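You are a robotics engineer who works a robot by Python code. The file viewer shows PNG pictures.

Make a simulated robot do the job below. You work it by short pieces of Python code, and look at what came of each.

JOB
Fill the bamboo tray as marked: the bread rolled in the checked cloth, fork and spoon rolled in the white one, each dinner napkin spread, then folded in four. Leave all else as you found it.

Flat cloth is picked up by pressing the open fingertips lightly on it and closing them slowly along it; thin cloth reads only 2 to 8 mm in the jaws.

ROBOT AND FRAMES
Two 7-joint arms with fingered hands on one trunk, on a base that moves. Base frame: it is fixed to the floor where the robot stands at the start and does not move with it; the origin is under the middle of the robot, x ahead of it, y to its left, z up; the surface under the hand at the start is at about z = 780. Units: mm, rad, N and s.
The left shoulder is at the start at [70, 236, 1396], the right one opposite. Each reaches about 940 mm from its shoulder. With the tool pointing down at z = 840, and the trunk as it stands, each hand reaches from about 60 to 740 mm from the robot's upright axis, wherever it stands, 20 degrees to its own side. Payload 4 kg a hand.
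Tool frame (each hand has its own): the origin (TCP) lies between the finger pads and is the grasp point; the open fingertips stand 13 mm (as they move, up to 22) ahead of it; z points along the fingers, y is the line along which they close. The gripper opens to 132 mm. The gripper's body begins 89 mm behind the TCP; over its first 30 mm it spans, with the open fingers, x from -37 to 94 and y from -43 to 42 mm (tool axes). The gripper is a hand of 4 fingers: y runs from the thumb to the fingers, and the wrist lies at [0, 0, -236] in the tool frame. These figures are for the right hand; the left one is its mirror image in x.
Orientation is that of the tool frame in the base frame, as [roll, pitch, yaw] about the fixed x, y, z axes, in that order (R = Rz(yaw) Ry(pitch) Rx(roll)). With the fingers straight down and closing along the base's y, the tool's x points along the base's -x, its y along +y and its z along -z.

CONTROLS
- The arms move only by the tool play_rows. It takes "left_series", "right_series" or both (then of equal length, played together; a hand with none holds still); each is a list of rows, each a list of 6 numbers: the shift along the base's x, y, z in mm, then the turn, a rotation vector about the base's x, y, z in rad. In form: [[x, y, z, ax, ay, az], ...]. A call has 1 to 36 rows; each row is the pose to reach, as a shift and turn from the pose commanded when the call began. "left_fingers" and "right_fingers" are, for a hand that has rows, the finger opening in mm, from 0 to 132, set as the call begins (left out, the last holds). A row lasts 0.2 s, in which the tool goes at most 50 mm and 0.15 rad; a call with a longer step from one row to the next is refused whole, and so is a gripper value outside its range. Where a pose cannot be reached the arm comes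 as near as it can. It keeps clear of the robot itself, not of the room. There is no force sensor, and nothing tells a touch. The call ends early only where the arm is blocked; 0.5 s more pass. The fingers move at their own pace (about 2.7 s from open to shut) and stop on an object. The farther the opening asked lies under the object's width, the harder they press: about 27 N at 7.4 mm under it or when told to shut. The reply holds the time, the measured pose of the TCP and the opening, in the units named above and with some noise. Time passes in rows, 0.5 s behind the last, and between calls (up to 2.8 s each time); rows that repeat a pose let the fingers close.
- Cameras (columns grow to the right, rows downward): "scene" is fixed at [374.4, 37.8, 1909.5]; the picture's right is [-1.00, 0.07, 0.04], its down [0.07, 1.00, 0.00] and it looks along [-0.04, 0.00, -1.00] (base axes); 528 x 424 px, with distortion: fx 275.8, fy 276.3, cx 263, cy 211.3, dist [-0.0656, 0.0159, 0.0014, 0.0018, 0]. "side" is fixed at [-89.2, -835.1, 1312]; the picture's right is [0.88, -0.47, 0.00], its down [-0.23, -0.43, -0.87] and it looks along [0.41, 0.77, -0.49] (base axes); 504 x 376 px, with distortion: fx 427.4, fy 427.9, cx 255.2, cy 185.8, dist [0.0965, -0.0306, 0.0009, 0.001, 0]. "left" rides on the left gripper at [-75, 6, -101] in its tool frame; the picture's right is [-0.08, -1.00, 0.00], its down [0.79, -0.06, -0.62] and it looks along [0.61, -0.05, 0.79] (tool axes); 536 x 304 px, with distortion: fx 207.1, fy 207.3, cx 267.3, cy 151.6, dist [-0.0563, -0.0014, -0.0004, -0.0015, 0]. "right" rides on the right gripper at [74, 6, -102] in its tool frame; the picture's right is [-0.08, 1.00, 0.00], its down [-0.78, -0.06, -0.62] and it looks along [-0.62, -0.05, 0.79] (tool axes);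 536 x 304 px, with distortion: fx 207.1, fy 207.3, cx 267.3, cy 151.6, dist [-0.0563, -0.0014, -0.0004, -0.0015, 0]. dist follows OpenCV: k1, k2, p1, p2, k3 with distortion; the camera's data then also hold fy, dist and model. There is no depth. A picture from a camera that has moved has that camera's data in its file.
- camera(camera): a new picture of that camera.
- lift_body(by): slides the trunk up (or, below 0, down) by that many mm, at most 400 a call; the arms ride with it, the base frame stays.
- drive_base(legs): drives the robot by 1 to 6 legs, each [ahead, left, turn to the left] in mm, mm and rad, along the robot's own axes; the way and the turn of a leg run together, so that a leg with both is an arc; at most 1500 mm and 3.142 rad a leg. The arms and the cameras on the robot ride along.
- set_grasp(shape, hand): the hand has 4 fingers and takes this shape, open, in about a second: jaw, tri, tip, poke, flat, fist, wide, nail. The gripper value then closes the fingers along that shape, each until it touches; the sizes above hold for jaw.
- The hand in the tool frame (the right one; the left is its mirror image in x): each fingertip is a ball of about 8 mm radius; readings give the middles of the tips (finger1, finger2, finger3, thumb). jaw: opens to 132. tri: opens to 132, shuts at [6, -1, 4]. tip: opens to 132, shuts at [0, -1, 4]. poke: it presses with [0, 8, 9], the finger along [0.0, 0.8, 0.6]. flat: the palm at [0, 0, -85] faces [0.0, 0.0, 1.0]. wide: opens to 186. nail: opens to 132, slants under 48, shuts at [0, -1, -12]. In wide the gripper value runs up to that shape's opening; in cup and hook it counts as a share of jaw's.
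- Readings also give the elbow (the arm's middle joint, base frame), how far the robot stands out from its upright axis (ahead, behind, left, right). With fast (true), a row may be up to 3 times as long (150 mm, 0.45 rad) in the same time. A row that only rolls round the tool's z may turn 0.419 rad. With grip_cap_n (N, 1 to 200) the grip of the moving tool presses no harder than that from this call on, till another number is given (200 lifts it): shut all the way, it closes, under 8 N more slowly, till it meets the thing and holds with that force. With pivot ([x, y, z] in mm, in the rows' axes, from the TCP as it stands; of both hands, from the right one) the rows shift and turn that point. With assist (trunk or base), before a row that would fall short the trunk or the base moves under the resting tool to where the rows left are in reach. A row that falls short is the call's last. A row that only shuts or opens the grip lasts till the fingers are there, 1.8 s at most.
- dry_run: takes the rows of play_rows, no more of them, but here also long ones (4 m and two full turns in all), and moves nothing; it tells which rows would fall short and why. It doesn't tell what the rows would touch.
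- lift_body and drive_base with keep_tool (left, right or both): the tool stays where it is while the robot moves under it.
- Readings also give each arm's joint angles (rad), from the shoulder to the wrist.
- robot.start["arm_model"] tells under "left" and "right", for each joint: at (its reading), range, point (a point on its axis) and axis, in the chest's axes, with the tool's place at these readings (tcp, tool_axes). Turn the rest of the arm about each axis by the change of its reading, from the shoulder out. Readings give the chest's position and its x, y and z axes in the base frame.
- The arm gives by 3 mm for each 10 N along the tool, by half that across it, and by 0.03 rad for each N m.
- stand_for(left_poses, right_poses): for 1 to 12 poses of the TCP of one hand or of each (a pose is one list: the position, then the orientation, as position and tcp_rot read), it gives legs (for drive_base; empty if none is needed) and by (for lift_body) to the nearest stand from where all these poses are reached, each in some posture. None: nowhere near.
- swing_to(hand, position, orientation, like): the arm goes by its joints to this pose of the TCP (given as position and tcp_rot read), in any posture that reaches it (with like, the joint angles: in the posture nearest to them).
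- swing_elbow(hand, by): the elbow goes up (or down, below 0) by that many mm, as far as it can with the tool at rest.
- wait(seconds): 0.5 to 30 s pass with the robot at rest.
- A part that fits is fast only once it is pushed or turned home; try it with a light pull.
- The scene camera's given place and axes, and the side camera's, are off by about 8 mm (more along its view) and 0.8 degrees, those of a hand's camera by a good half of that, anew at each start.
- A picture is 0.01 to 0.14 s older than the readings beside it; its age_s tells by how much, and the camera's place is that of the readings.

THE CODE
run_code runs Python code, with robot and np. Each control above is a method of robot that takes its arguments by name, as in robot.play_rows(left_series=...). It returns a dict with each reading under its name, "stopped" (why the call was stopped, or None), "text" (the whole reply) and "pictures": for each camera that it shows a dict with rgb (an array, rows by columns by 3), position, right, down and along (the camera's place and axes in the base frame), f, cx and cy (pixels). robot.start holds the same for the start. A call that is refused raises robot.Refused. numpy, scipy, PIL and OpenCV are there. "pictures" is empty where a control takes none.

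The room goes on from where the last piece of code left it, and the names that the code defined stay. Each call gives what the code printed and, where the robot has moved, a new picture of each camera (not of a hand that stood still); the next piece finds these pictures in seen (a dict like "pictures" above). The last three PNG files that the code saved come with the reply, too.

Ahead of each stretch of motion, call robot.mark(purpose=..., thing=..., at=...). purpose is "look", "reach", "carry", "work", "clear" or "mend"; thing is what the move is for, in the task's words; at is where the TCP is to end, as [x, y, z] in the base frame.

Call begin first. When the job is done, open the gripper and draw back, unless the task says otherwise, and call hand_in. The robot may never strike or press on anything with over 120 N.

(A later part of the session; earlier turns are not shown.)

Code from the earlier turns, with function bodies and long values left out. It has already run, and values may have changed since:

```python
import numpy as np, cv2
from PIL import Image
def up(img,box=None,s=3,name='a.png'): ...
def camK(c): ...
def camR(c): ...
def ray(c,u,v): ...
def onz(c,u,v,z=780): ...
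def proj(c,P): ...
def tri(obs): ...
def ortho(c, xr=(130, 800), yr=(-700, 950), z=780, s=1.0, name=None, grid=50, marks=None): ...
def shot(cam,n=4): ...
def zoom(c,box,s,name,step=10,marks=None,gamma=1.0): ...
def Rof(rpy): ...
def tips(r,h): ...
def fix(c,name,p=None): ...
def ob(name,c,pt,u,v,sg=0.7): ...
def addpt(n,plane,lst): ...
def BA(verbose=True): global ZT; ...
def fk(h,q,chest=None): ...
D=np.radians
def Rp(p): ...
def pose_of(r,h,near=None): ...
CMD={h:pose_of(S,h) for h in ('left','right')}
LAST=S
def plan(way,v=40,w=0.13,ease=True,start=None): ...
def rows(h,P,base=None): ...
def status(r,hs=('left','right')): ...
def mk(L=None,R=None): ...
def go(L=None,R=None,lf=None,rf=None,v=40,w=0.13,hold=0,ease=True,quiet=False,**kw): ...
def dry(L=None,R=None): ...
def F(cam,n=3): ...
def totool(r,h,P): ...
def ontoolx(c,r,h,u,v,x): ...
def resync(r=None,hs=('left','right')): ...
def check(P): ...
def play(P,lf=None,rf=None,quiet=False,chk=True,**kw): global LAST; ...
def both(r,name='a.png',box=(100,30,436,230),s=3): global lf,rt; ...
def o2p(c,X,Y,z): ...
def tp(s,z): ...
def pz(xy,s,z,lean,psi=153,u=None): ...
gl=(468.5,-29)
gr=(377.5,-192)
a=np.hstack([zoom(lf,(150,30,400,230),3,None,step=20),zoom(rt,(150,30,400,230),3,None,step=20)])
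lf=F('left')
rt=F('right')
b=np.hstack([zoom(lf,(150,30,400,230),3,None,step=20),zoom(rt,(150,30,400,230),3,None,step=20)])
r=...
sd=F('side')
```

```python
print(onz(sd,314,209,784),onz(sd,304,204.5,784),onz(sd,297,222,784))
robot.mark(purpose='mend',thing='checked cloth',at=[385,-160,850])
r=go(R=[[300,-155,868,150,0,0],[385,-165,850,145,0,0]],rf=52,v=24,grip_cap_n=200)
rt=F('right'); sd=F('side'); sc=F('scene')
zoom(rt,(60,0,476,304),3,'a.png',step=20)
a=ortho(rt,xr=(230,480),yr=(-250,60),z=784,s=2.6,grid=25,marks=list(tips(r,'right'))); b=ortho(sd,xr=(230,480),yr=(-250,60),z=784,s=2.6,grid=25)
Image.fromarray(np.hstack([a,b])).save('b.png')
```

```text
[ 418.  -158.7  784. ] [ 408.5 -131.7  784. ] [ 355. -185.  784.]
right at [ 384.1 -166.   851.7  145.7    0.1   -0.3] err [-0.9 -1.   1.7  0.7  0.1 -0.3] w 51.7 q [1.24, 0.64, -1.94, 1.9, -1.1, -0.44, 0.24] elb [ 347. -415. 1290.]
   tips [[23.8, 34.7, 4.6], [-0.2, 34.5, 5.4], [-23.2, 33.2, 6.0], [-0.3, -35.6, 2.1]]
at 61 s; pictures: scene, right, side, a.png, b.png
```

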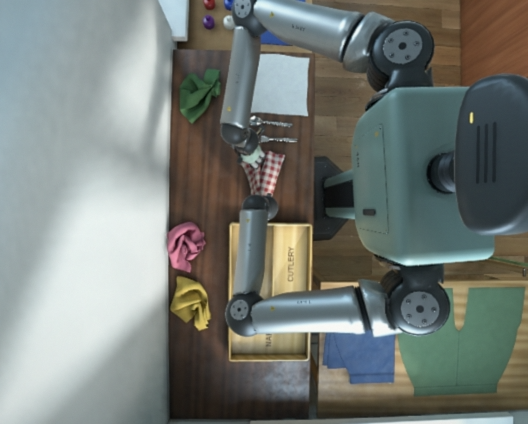

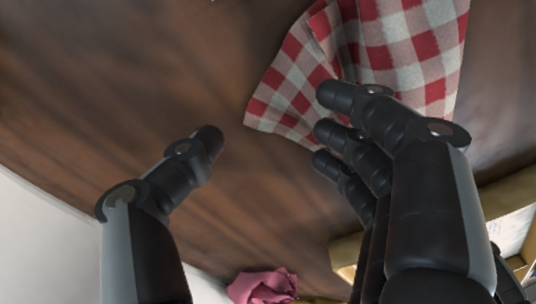

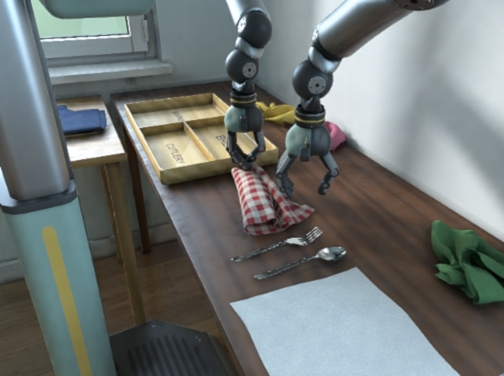

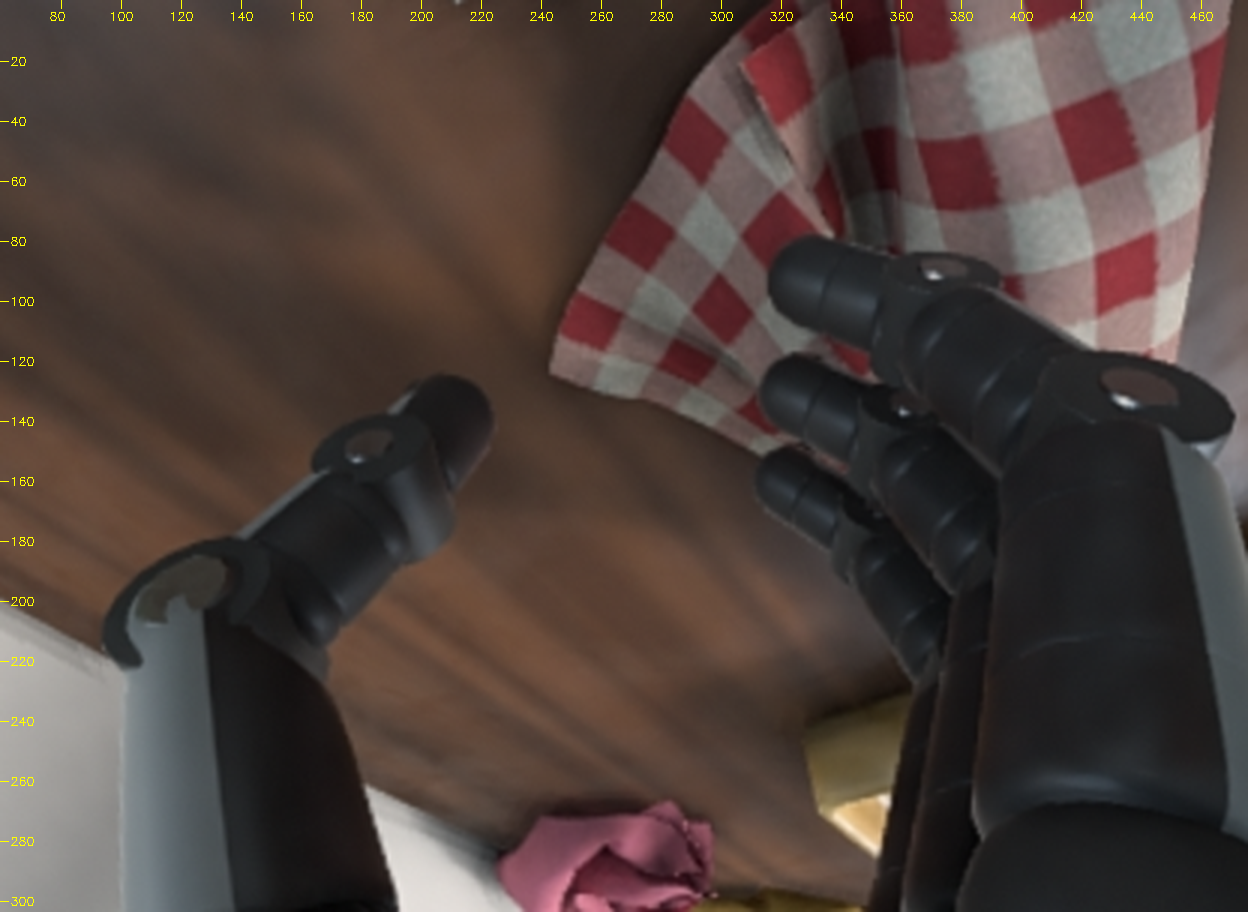

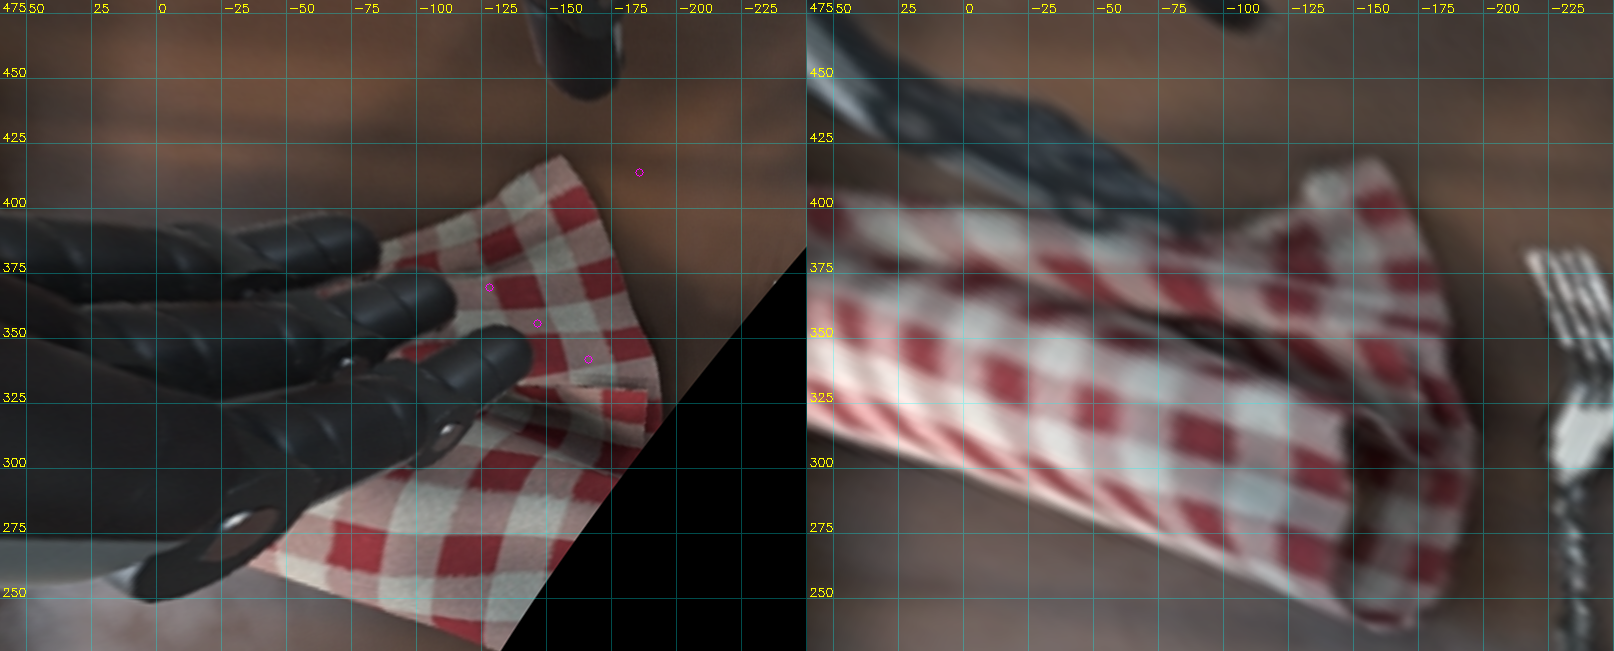

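```python
uc=np.array([np.cos(D(24)),np.sin(D(24))]); g=np.array([401,-134.5])-31*uc
robot.mark(purpose='mend',thing='checked cloth',at=[g[0],g[1],793])
r=go(R=[pz(g,0,845,0,40,uc),pz(g,0,812,-1,24,uc),pz(g,0,792.5,-1.3,24,uc)],v=[30,16,8],rf=46)
rt=F('right'); a=zoom(rt,(130,30,406,230),3,None,step=20)
r=go(R=[pz(g,-20,792.5,-1.5,24,uc)],v=3.5,ease=False,hold=3,rf=0,grip_cap_n=7.5)
rt=F('right'); b=zoom(rt,(130,30,406,230),3,None,step=20)
Image.fromarray(np.vstack([a,b])).save('a.png')
```

```text
right at [ 372.1 -146.1  794.7   24.4    0.3   -0.9] err [-0.6  1.   2.2  0.4 -0.3  0.3] w 45.2 q [0.94, 0.61, -1.72, 1.76, -1.12, -0.6, 2.19] elb [ 311. -406. 1214.]
   tips [[22.1, 31.6, 4.8], [-0.2, 31.7, 5.7], [-23.1, 30.2, 4.4], [0.1, -32.3, 3.5]]
right at [ 355.9 -154.   795.4   24.1    0.8   -1.3] err [1.5 1.2 2.9 0.1 0.2 0.1] w 0.0 q [0.92, 0.66, -1.72, 1.82, -1.09, -0.64, 2.19] elb [ 301. -422. 1214.]
   tips [[22.4, 7.8, 5.4], [0.5, 6.8, 5.6], [-23.2, 5.7, 4.9], [-0.7, -12.0, 3.7]]
at 68 s; pictures: scene, right, side, a.png
```

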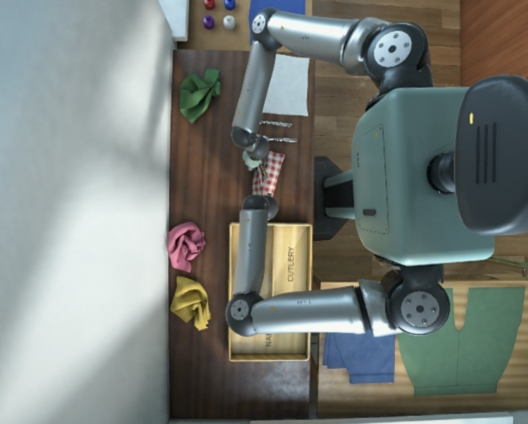

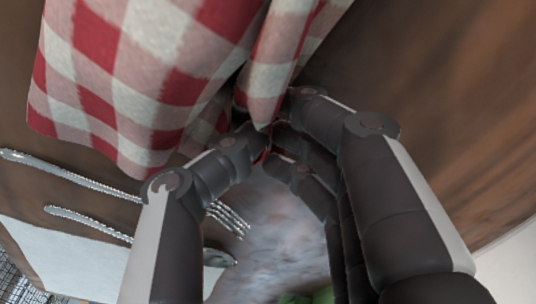

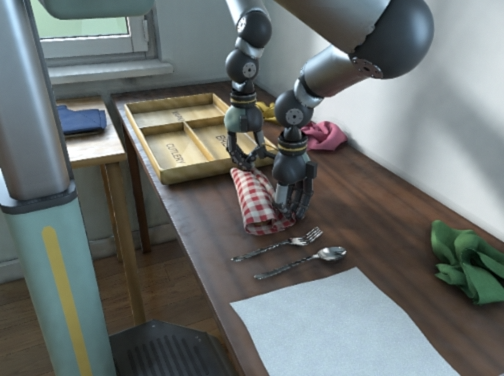

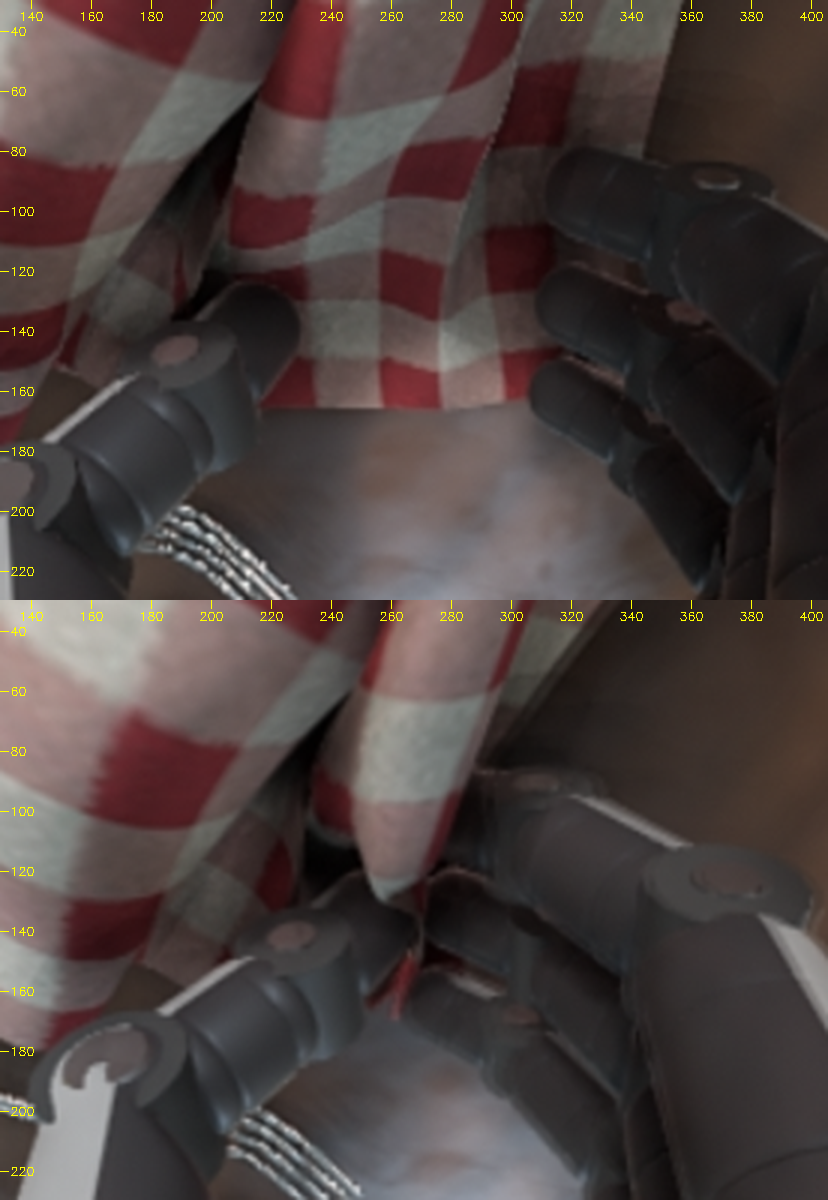

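```python
robot.mark(purpose='work',thing='checked cloth',at=[274,-160,833])
r=go(R=[[350,-157,825,18,0,0],[318,-162,850,0,0,0],[274,-160,834,-20,0,0]],v=14,rf=0,grip_cap_n=10)
both(r,box=(60,0,476,304),s=2.2)
sd=F('side');zoom(sd,(200,130,370,260),6,'b.png')
```

```text
right hand would fall short: row 10, 11 (row 10: joint 5, 7 at its end (1 is at the shoulder); short by 11.0 mm and 0.087 rad; another posture of the arm reaches the last pose; with assist the robot looks for a place from which the rows are in reach)
right fingertips at the last pose, as now bent (base frame): [[283.0, -139.0, 830.0], [281.0, -163.0, 828.0], [267.0, -182.0, 830.0], [265.0, -157.0, 831.0]]
Traceback (most recent call last):
  File "code37", line 3, in <module>
    r=go(R=[[350,-157,825,18,0,0],[318,-162,850,0,0,0],[274,-160,834,-20,0,0]],v=14,rf=0,grip_cap_n=10)
  File "code7", line 72, in go
    return play(P,lf,rf,quiet,**kw)
  File "code17", line 10, in play
    if not ok: print(t); raise RuntimeError('dry run: not in reach, nothing moved')
                         ^^^^^^^^^^^^^^^^^^^^^^^^^^^^^^^^^^^^^^^^^^^^^^^^^^^^^^^^^^
RuntimeError: dry run: not in reach, nothing moved
at 68 s; pictures: scene, side
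```

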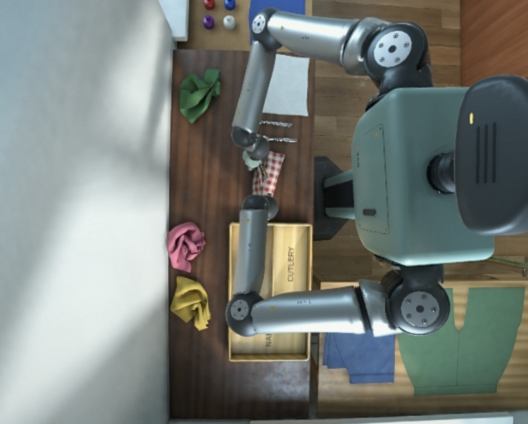

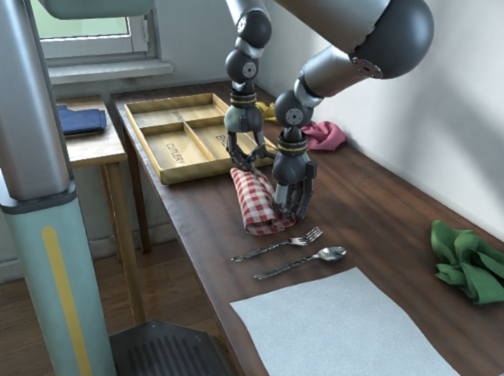

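```python
r=go(R=[[350,-157,825,20,0,0],[318,-162,850,10,0,0],[274,-160,834,4,0,0]],v=14,rf=0,grip_cap_n=10)
both(r,box=(60,0,476,304),s=2.2)
sd=F('side');zoom(sd,(200,130,370,260),6,'b.png')
```

```text
right at [ 275.1 -158.5  836.2    4.1    0.3   -0.1] err [ 1.1  1.5  2.2  0.1  0.3 -0.1] w 0.0 q [0.87, 0.72, -1.71, 2.1, -1.28, -0.75, 2.8] elb [ 283. -439. 1213.]
   tips [[23.4, 3.8, 5.2], [-0.1, 10.1, 6.5], [-23.3, -0.3, 3.0], [-0.1, -6.6, 2.6]]
at 71 s; pictures: scene, right, side, a.png, b.png
```

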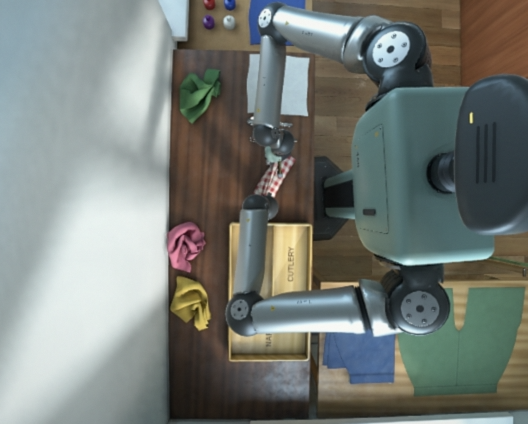

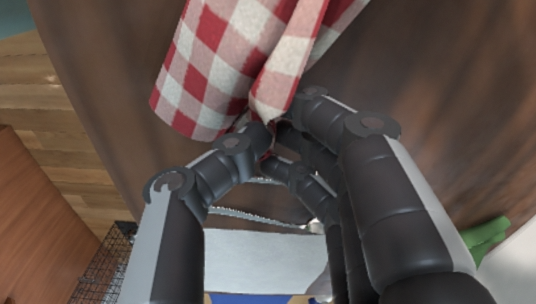

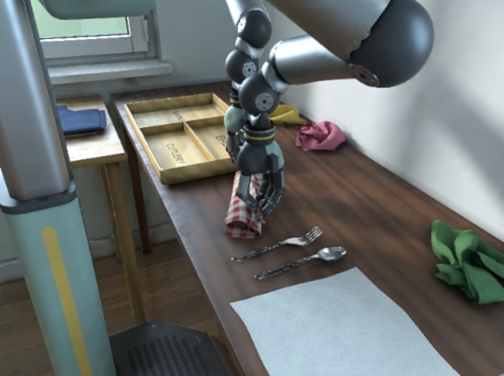

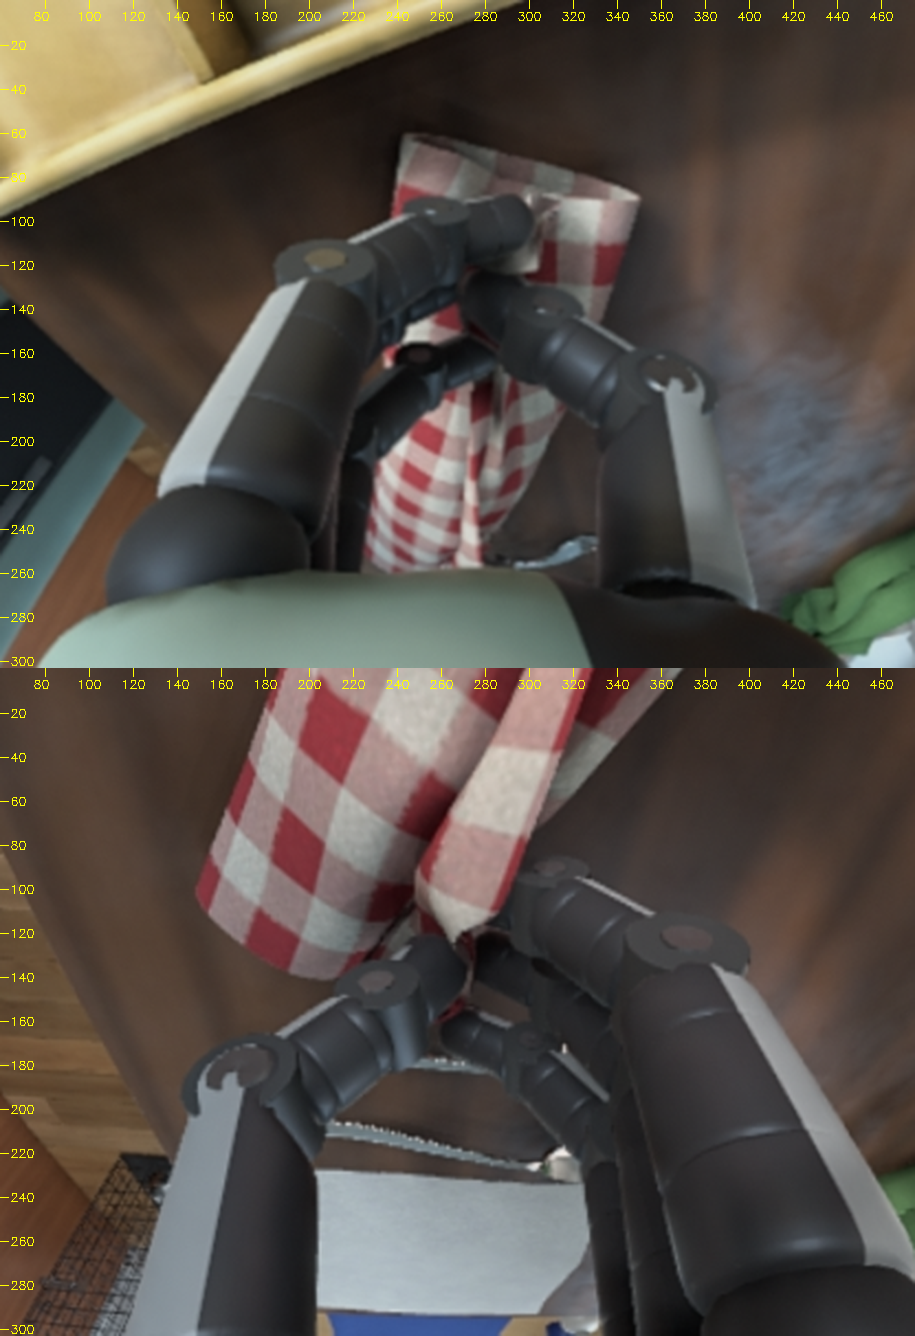

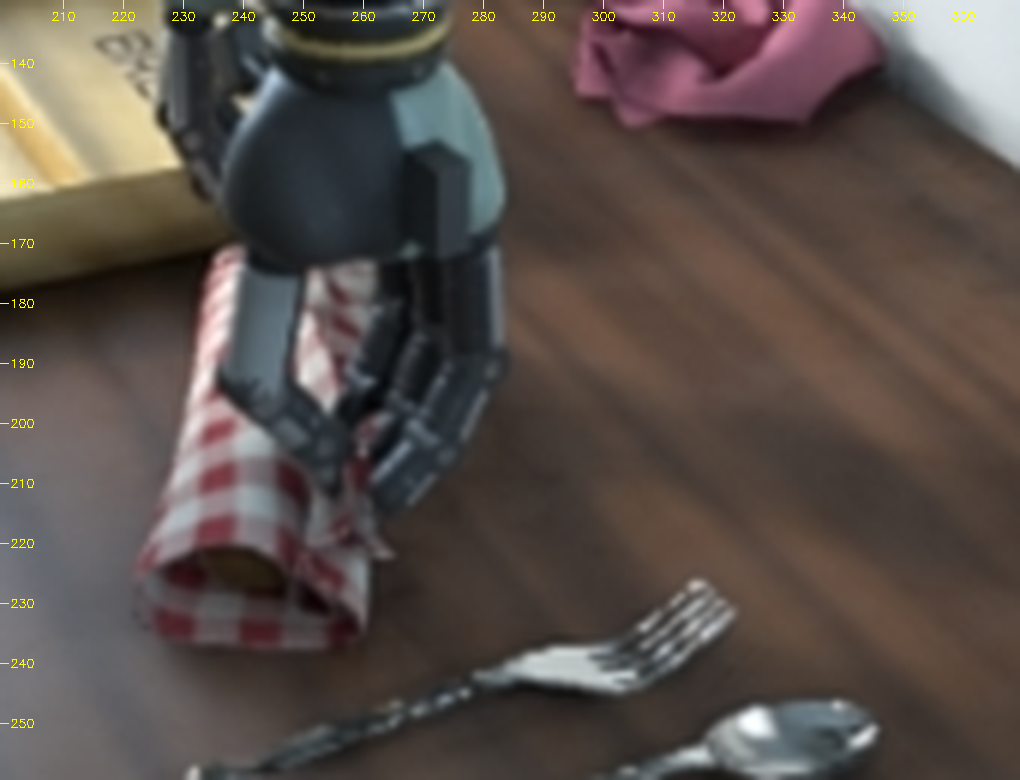

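```python
sc=F('scene',6)
a=ortho(sc,xr=(170,450),yr=(-230,100),z=815,s=2.5,grid=25,marks=list(tips(LAST,'right'))+list(tips(LAST,'left')))
b=ortho(rt,xr=(170,450),yr=(-230,100),z=815,s=2.5,grid=25,marks=list(tips(LAST,'right')))
c=ortho(lf,xr=(170,450),yr=(-230,100),z=815,s=2.5,grid=25,marks=list(tips(LAST,'left')))
d=ortho(sd,xr=(170,450),yr=(-230,100),z=815,s=2.5,grid=25)
Image.fromarray(np.vstack([np.hstack([a,b]),np.hstack([c,d])])).save('a.png')
```

```text
at 71 s; pictures: a.png
```

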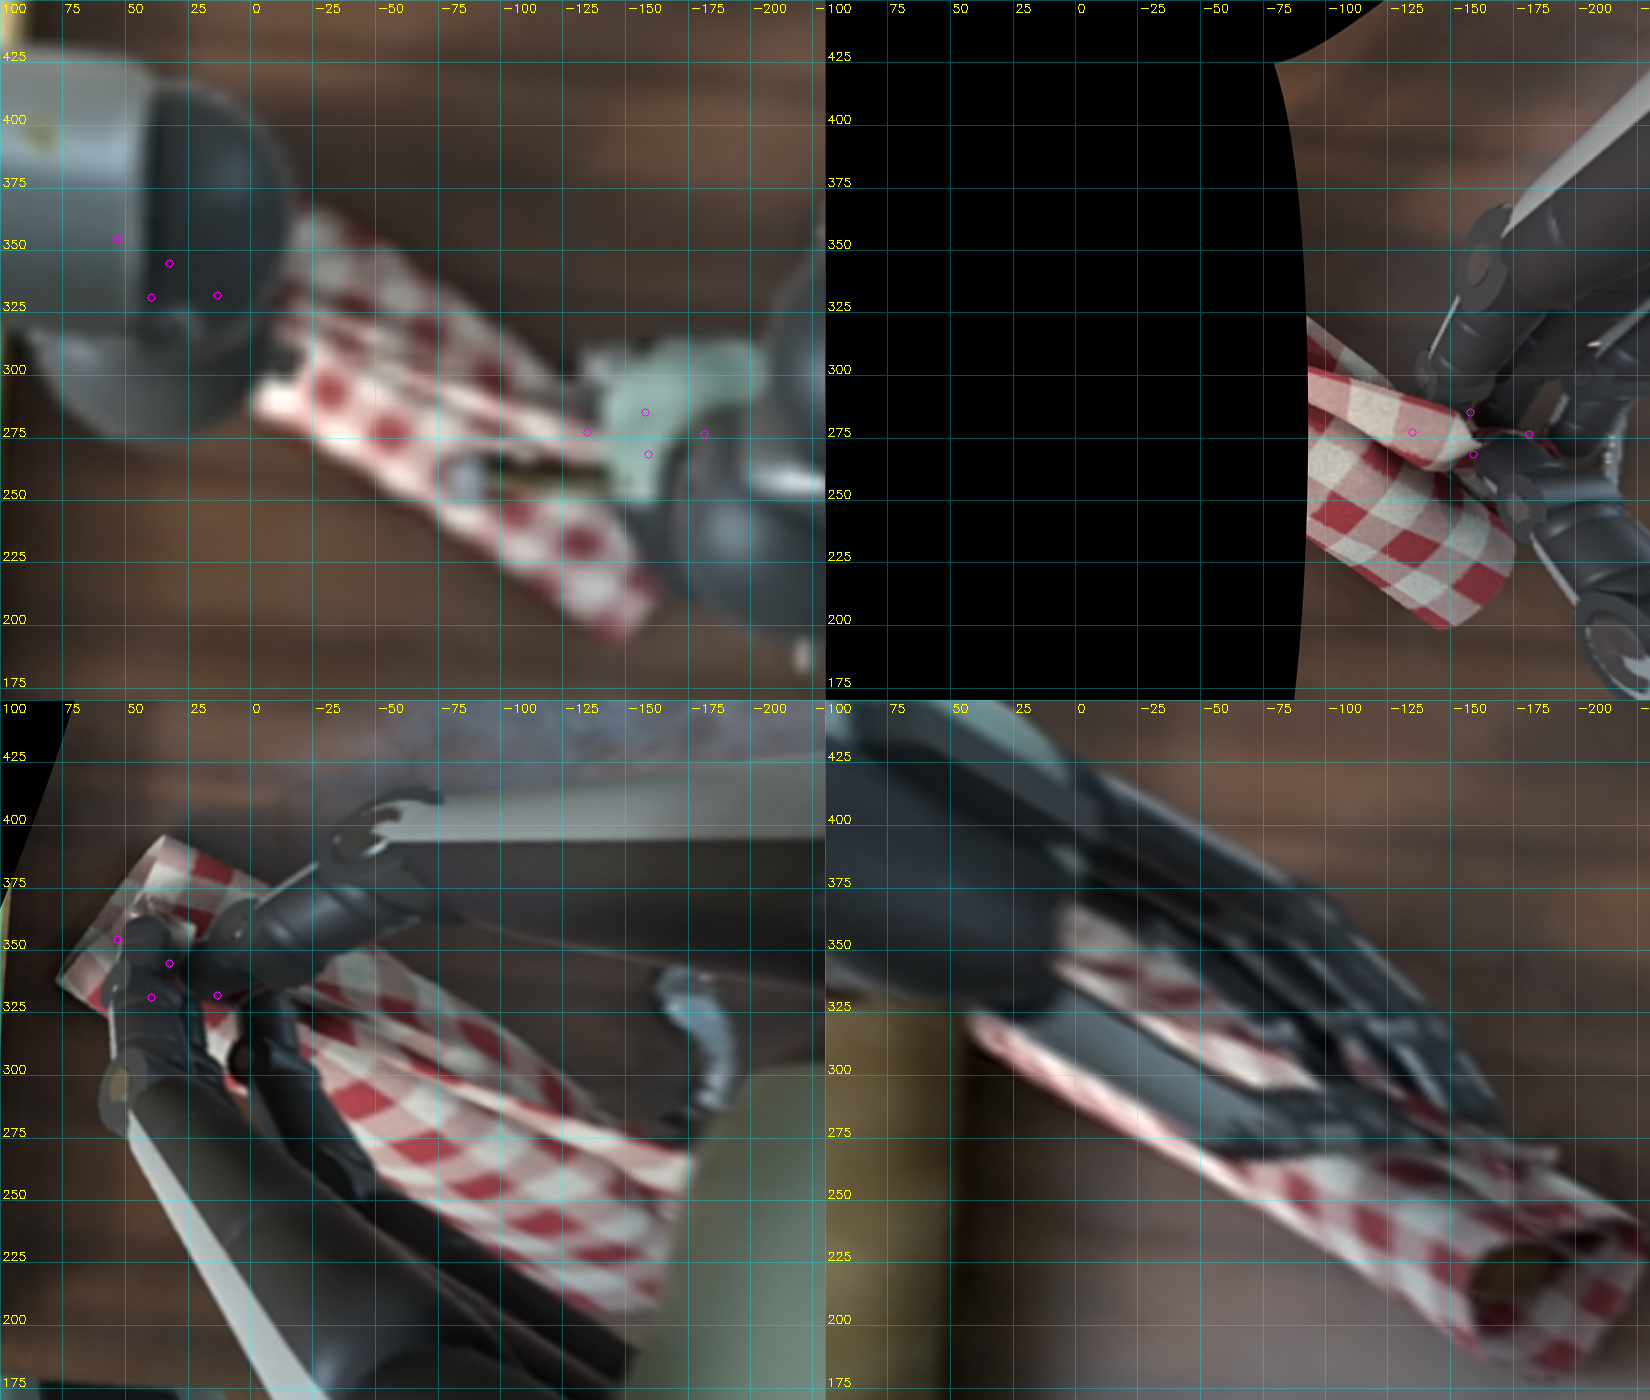

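```python
up_=np.array([np.cos(D(-33)),np.sin(D(-33))])
pl=CMD['left'][:2].copy(); pr=CMD['right'][:2].copy()
robot.mark(purpose='clear',thing='checked cloth',at=[300,80,890])
r=go(L=[pz(pl,-8,840,0),pz(pl,-20,843,0),pz(pl,-30,846,0)],R=[pz(pr,-14,838,0,4),pz(pr,-40,841,0,4),pz(pr,-68,841,0,8)],v=7,lf=26,rf=26,grip_cap_n=200,quiet=True)
r=go(L=[[315,60,880,153,0,0],[330,130,900,147,0,0]],R=[[225,-125,872,30,0,0],[300,-215,890,90,0,0]],v=25)
sc=F('scene',6); sd=F('side'); lf=F('left')
ortho(sc,xr=(170,450),yr=(-230,100),z=815,s=3,grid=25,name='a.png')
zoom(sd,(200,130,370,260),6,'b.png')
zoom(lf,(60,0,476,304),3,'c.png',step=20)
```

```text
left at [330.9 129.7 900.  147.4   0.   -0.2] err [ 0.9 -0.3  0.   0.4  0.  -0.2] w 26.7 q [1.46, 0.5, -2.14, 2.15, -1.08, -0.42, -0.56] elb [ 386.  379. 1342.]
   tips [[-23.2, 21.0, 5.1], [-0.3, 20.7, 4.6], [22.9, 21.8, 5.3], [-0.3, -23.1, 3.7]]
right at [ 298.9 -215.7  890.    90.1    0.1   -0.1] err [-1.1 -0.7 -0.   0.1  0.1 -0.1] w 26.4 q [1.33, 0.85, -2.08, 2.25, -1.1, -0.55, 1.31] elb [ 307. -477. 1323.]
   tips [[23.7, 20.6, 5.1], [0.5, 20.8, 5.0], [-23.4, 20.1, 4.9], [0.4, -22.7, 4.0]]
at 77 s; pictures: scene, right, left, side, a.png, b.png, c.png
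```

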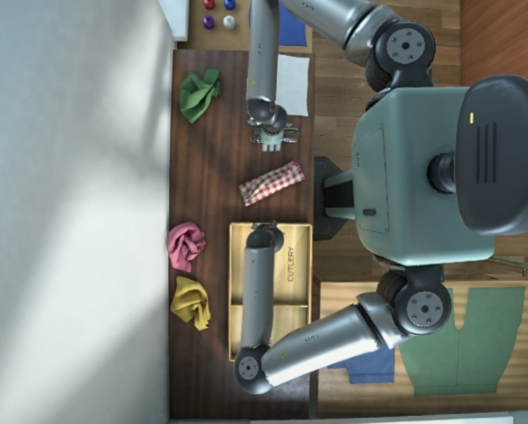

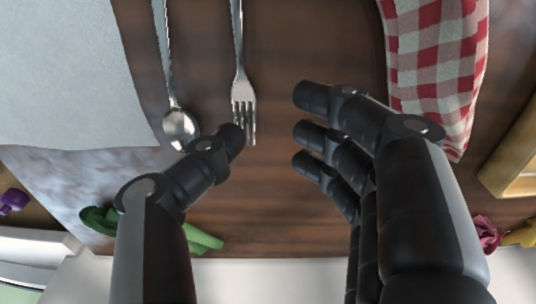

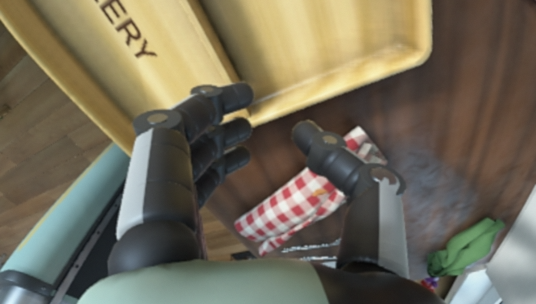

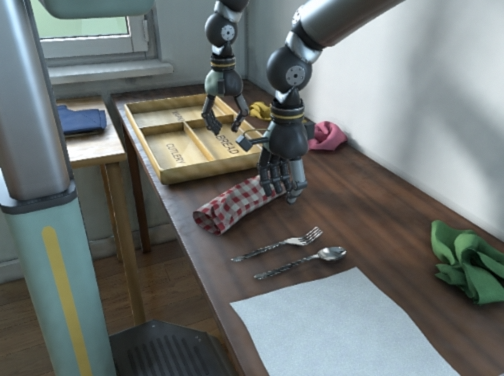

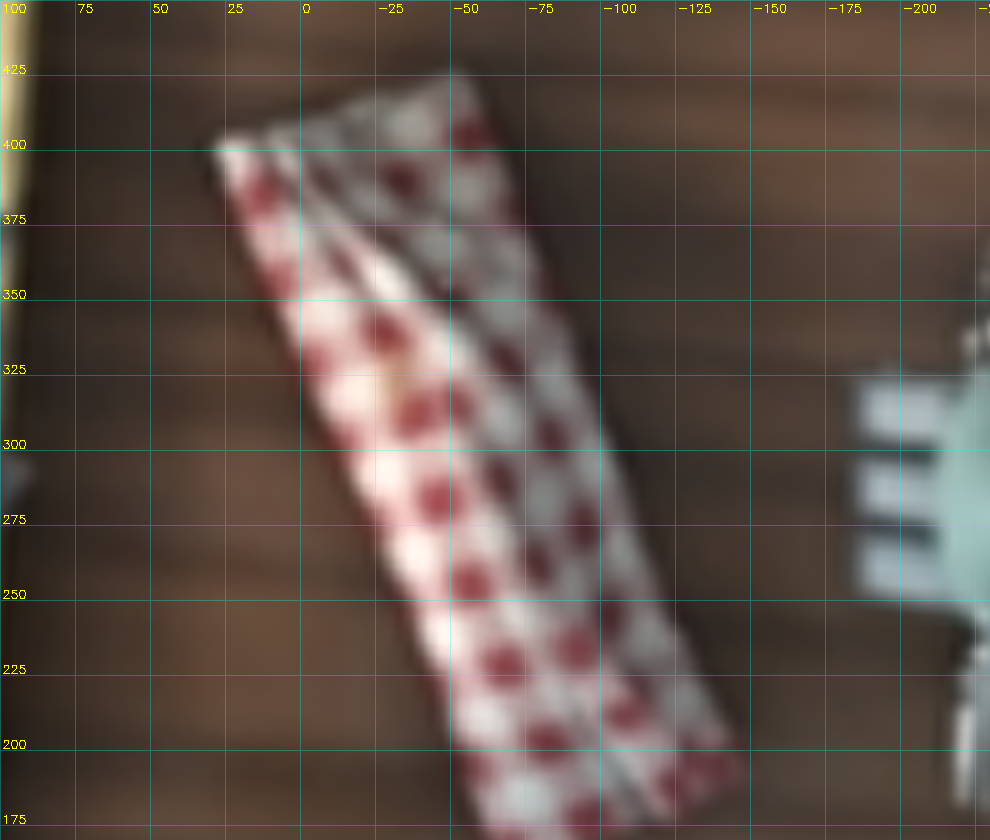

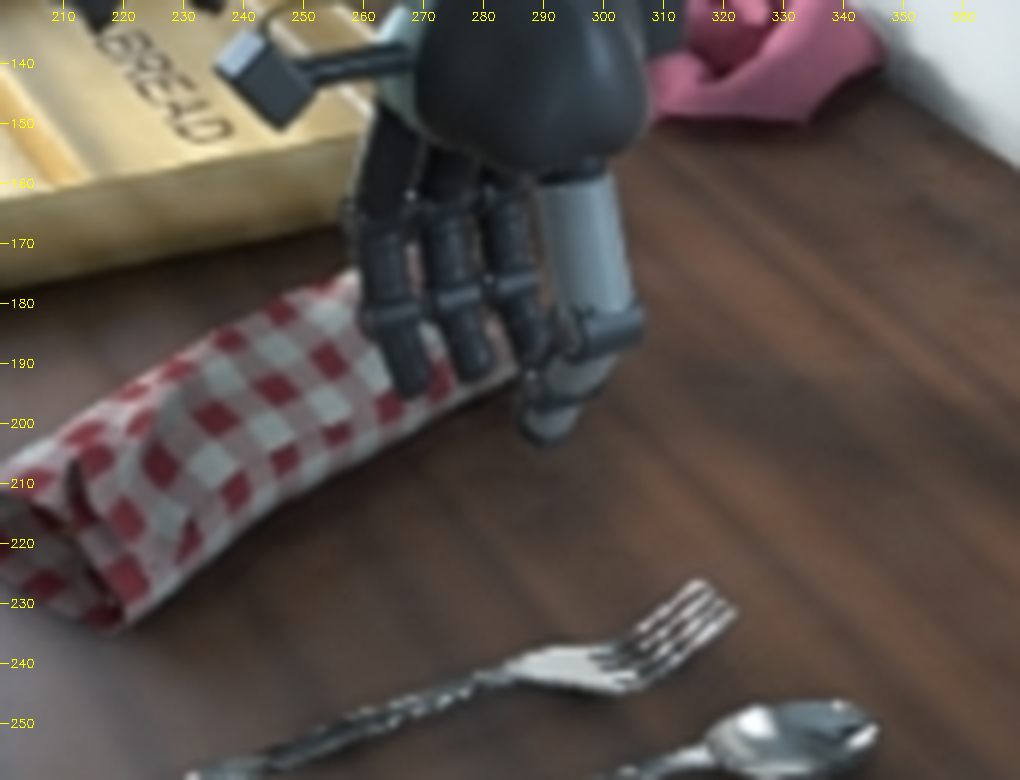

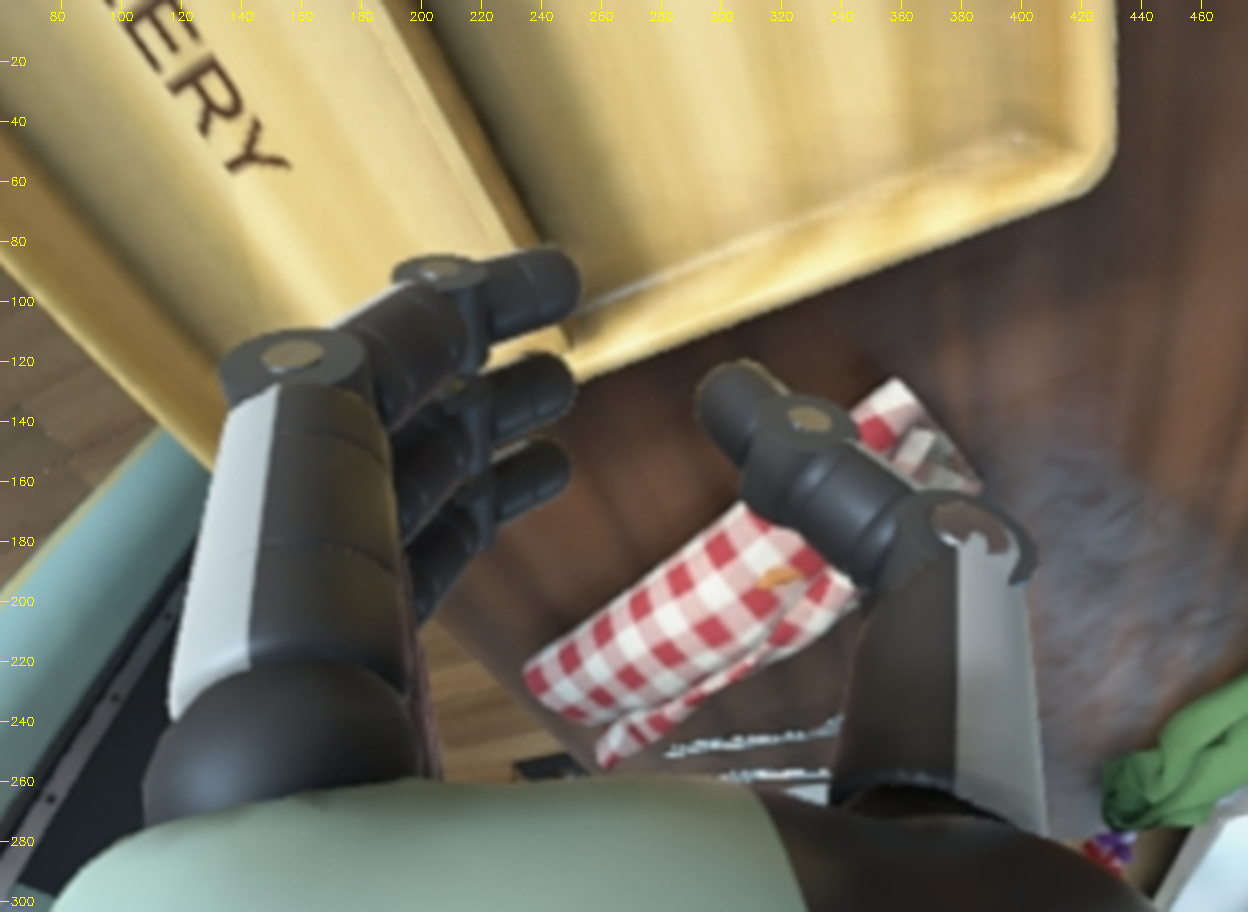

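```python
robot.mark(purpose='reach',thing='bread rolled in the checked cloth',at=[288,-61,870])
r=go(L=[[310,30,895,130,0,0],[288,-61,872,110.5,0,0]],R=[[292,-275,890,88,0,0],[285,-312,885,85,0,0]],lf=104,v=25,hold=2)
sd=F('side'); lf=F('left'); rt=F('right')
zoom(lf,(60,0,476,304),3,'a.png',step=20)
ortho(lf,xr=(130,450),yr=(-200,70),z=812,s=3,grid=25,name='b.png',marks=list(tips(r,'left')))
```

```text
left at [288.9 -61.7 872.3 110.8  -0.4  -0. ] err [ 0.9 -0.7  0.3  0.3 -0.4 -0. ] w 103.9 q [1.35, -0.11, -2.1, 1.81, -1.12, -0.34, -0.88] elb [ 400.  172. 1305.]
   tips [[-22.8, 59.0, 6.3], [-0.4, 59.7, 6.3], [23.2, 59.4, 4.9], [0.3, -60.7, 3.8]]
right at [ 285.8 -312.   885.7   85.5   -0.3    0.3] err [ 0.8  0.   0.7  0.5 -0.3  0.3] w 26.4 q [1.32, 1.19, -2.11, 2.24, -0.98, -0.53, 1.0] elb [ 216. -549. 1345.]
   tips [[23.7, 20.6, 5.1], [0.5, 20.8, 5.0], [-23.4, 20.1, 4.9], [0.4, -22.7, 4.0]]
at 80 s; pictures: scene, right, left, side, a.png, b.png
```

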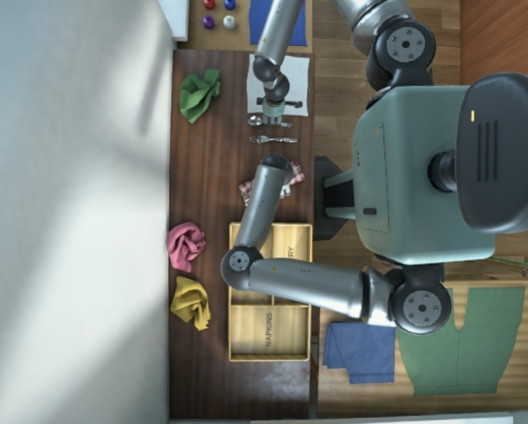

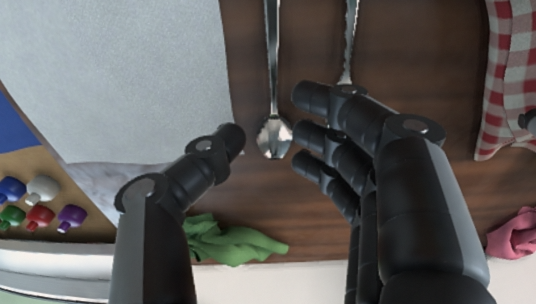

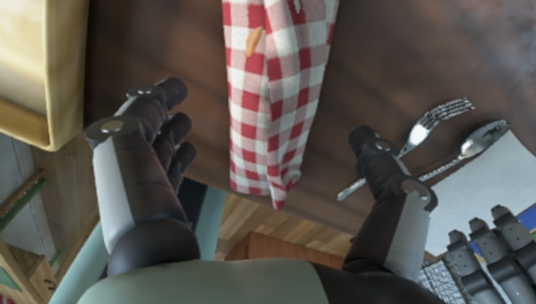

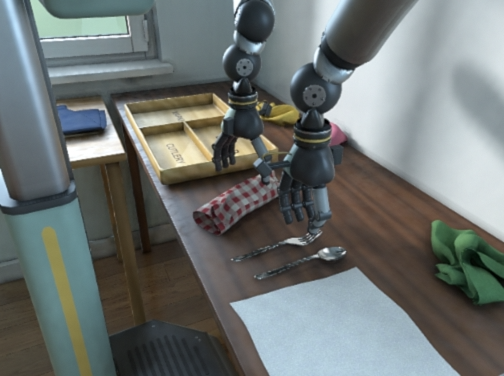

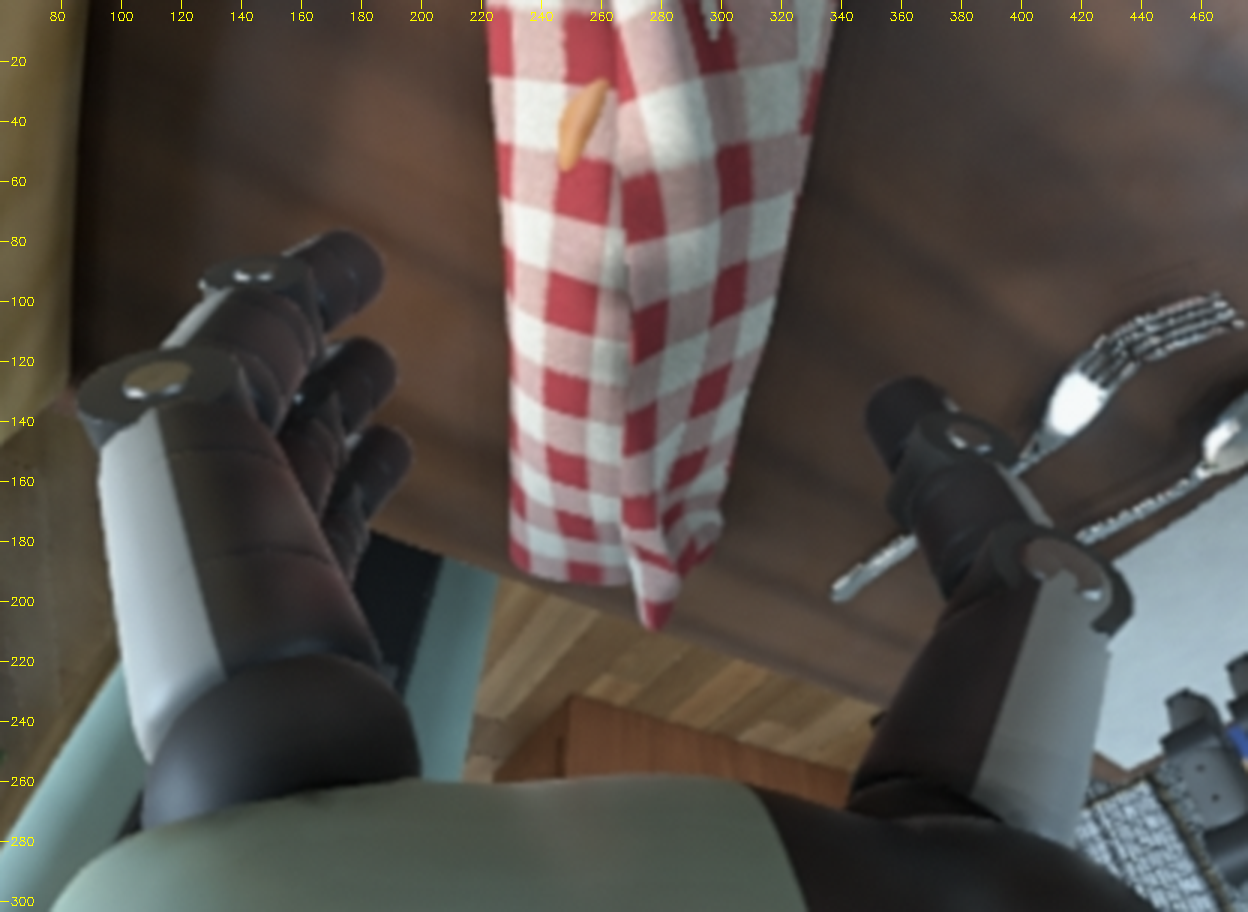

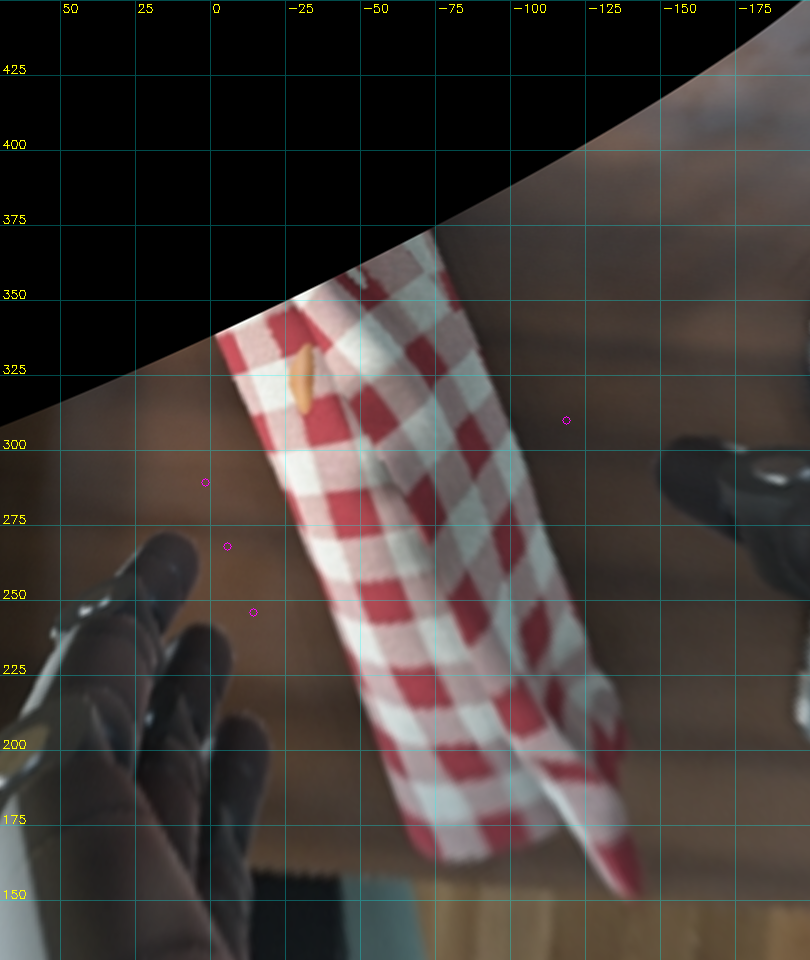

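```python
robot.mark(purpose='reach',thing='bread rolled in the checked cloth',at=[286,-64,806])
r=go(L=[[286,-64,806,110.5,0,0]],v=16,quiet=True)
r=go(L=[[286,-64,805.5,110.5,0,0]],lf=45,hold=6,grip_cap_n=4)
lf=F('left'); zoom(lf,(60,0,476,304),2.5,'a.png',step=20)
```

```text
left at [286.4 -64.1 806.1 110.8  -0.5  -0.1] err [ 0.4 -0.1  0.6  0.3 -0.5 -0.1] w 69.5 q [1.2, -0.11, -2.16, 1.63, -1.04, -0.41, -1.03] elb [ 384.  168. 1257.]
   tips [[-23.1, 38.8, 5.2], [-0.5, 39.7, 5.1], [22.9, 38.0, 5.1], [0.4, -51.4, 2.9]]
at 84 s; pictures: scene, left, side, a.png
```

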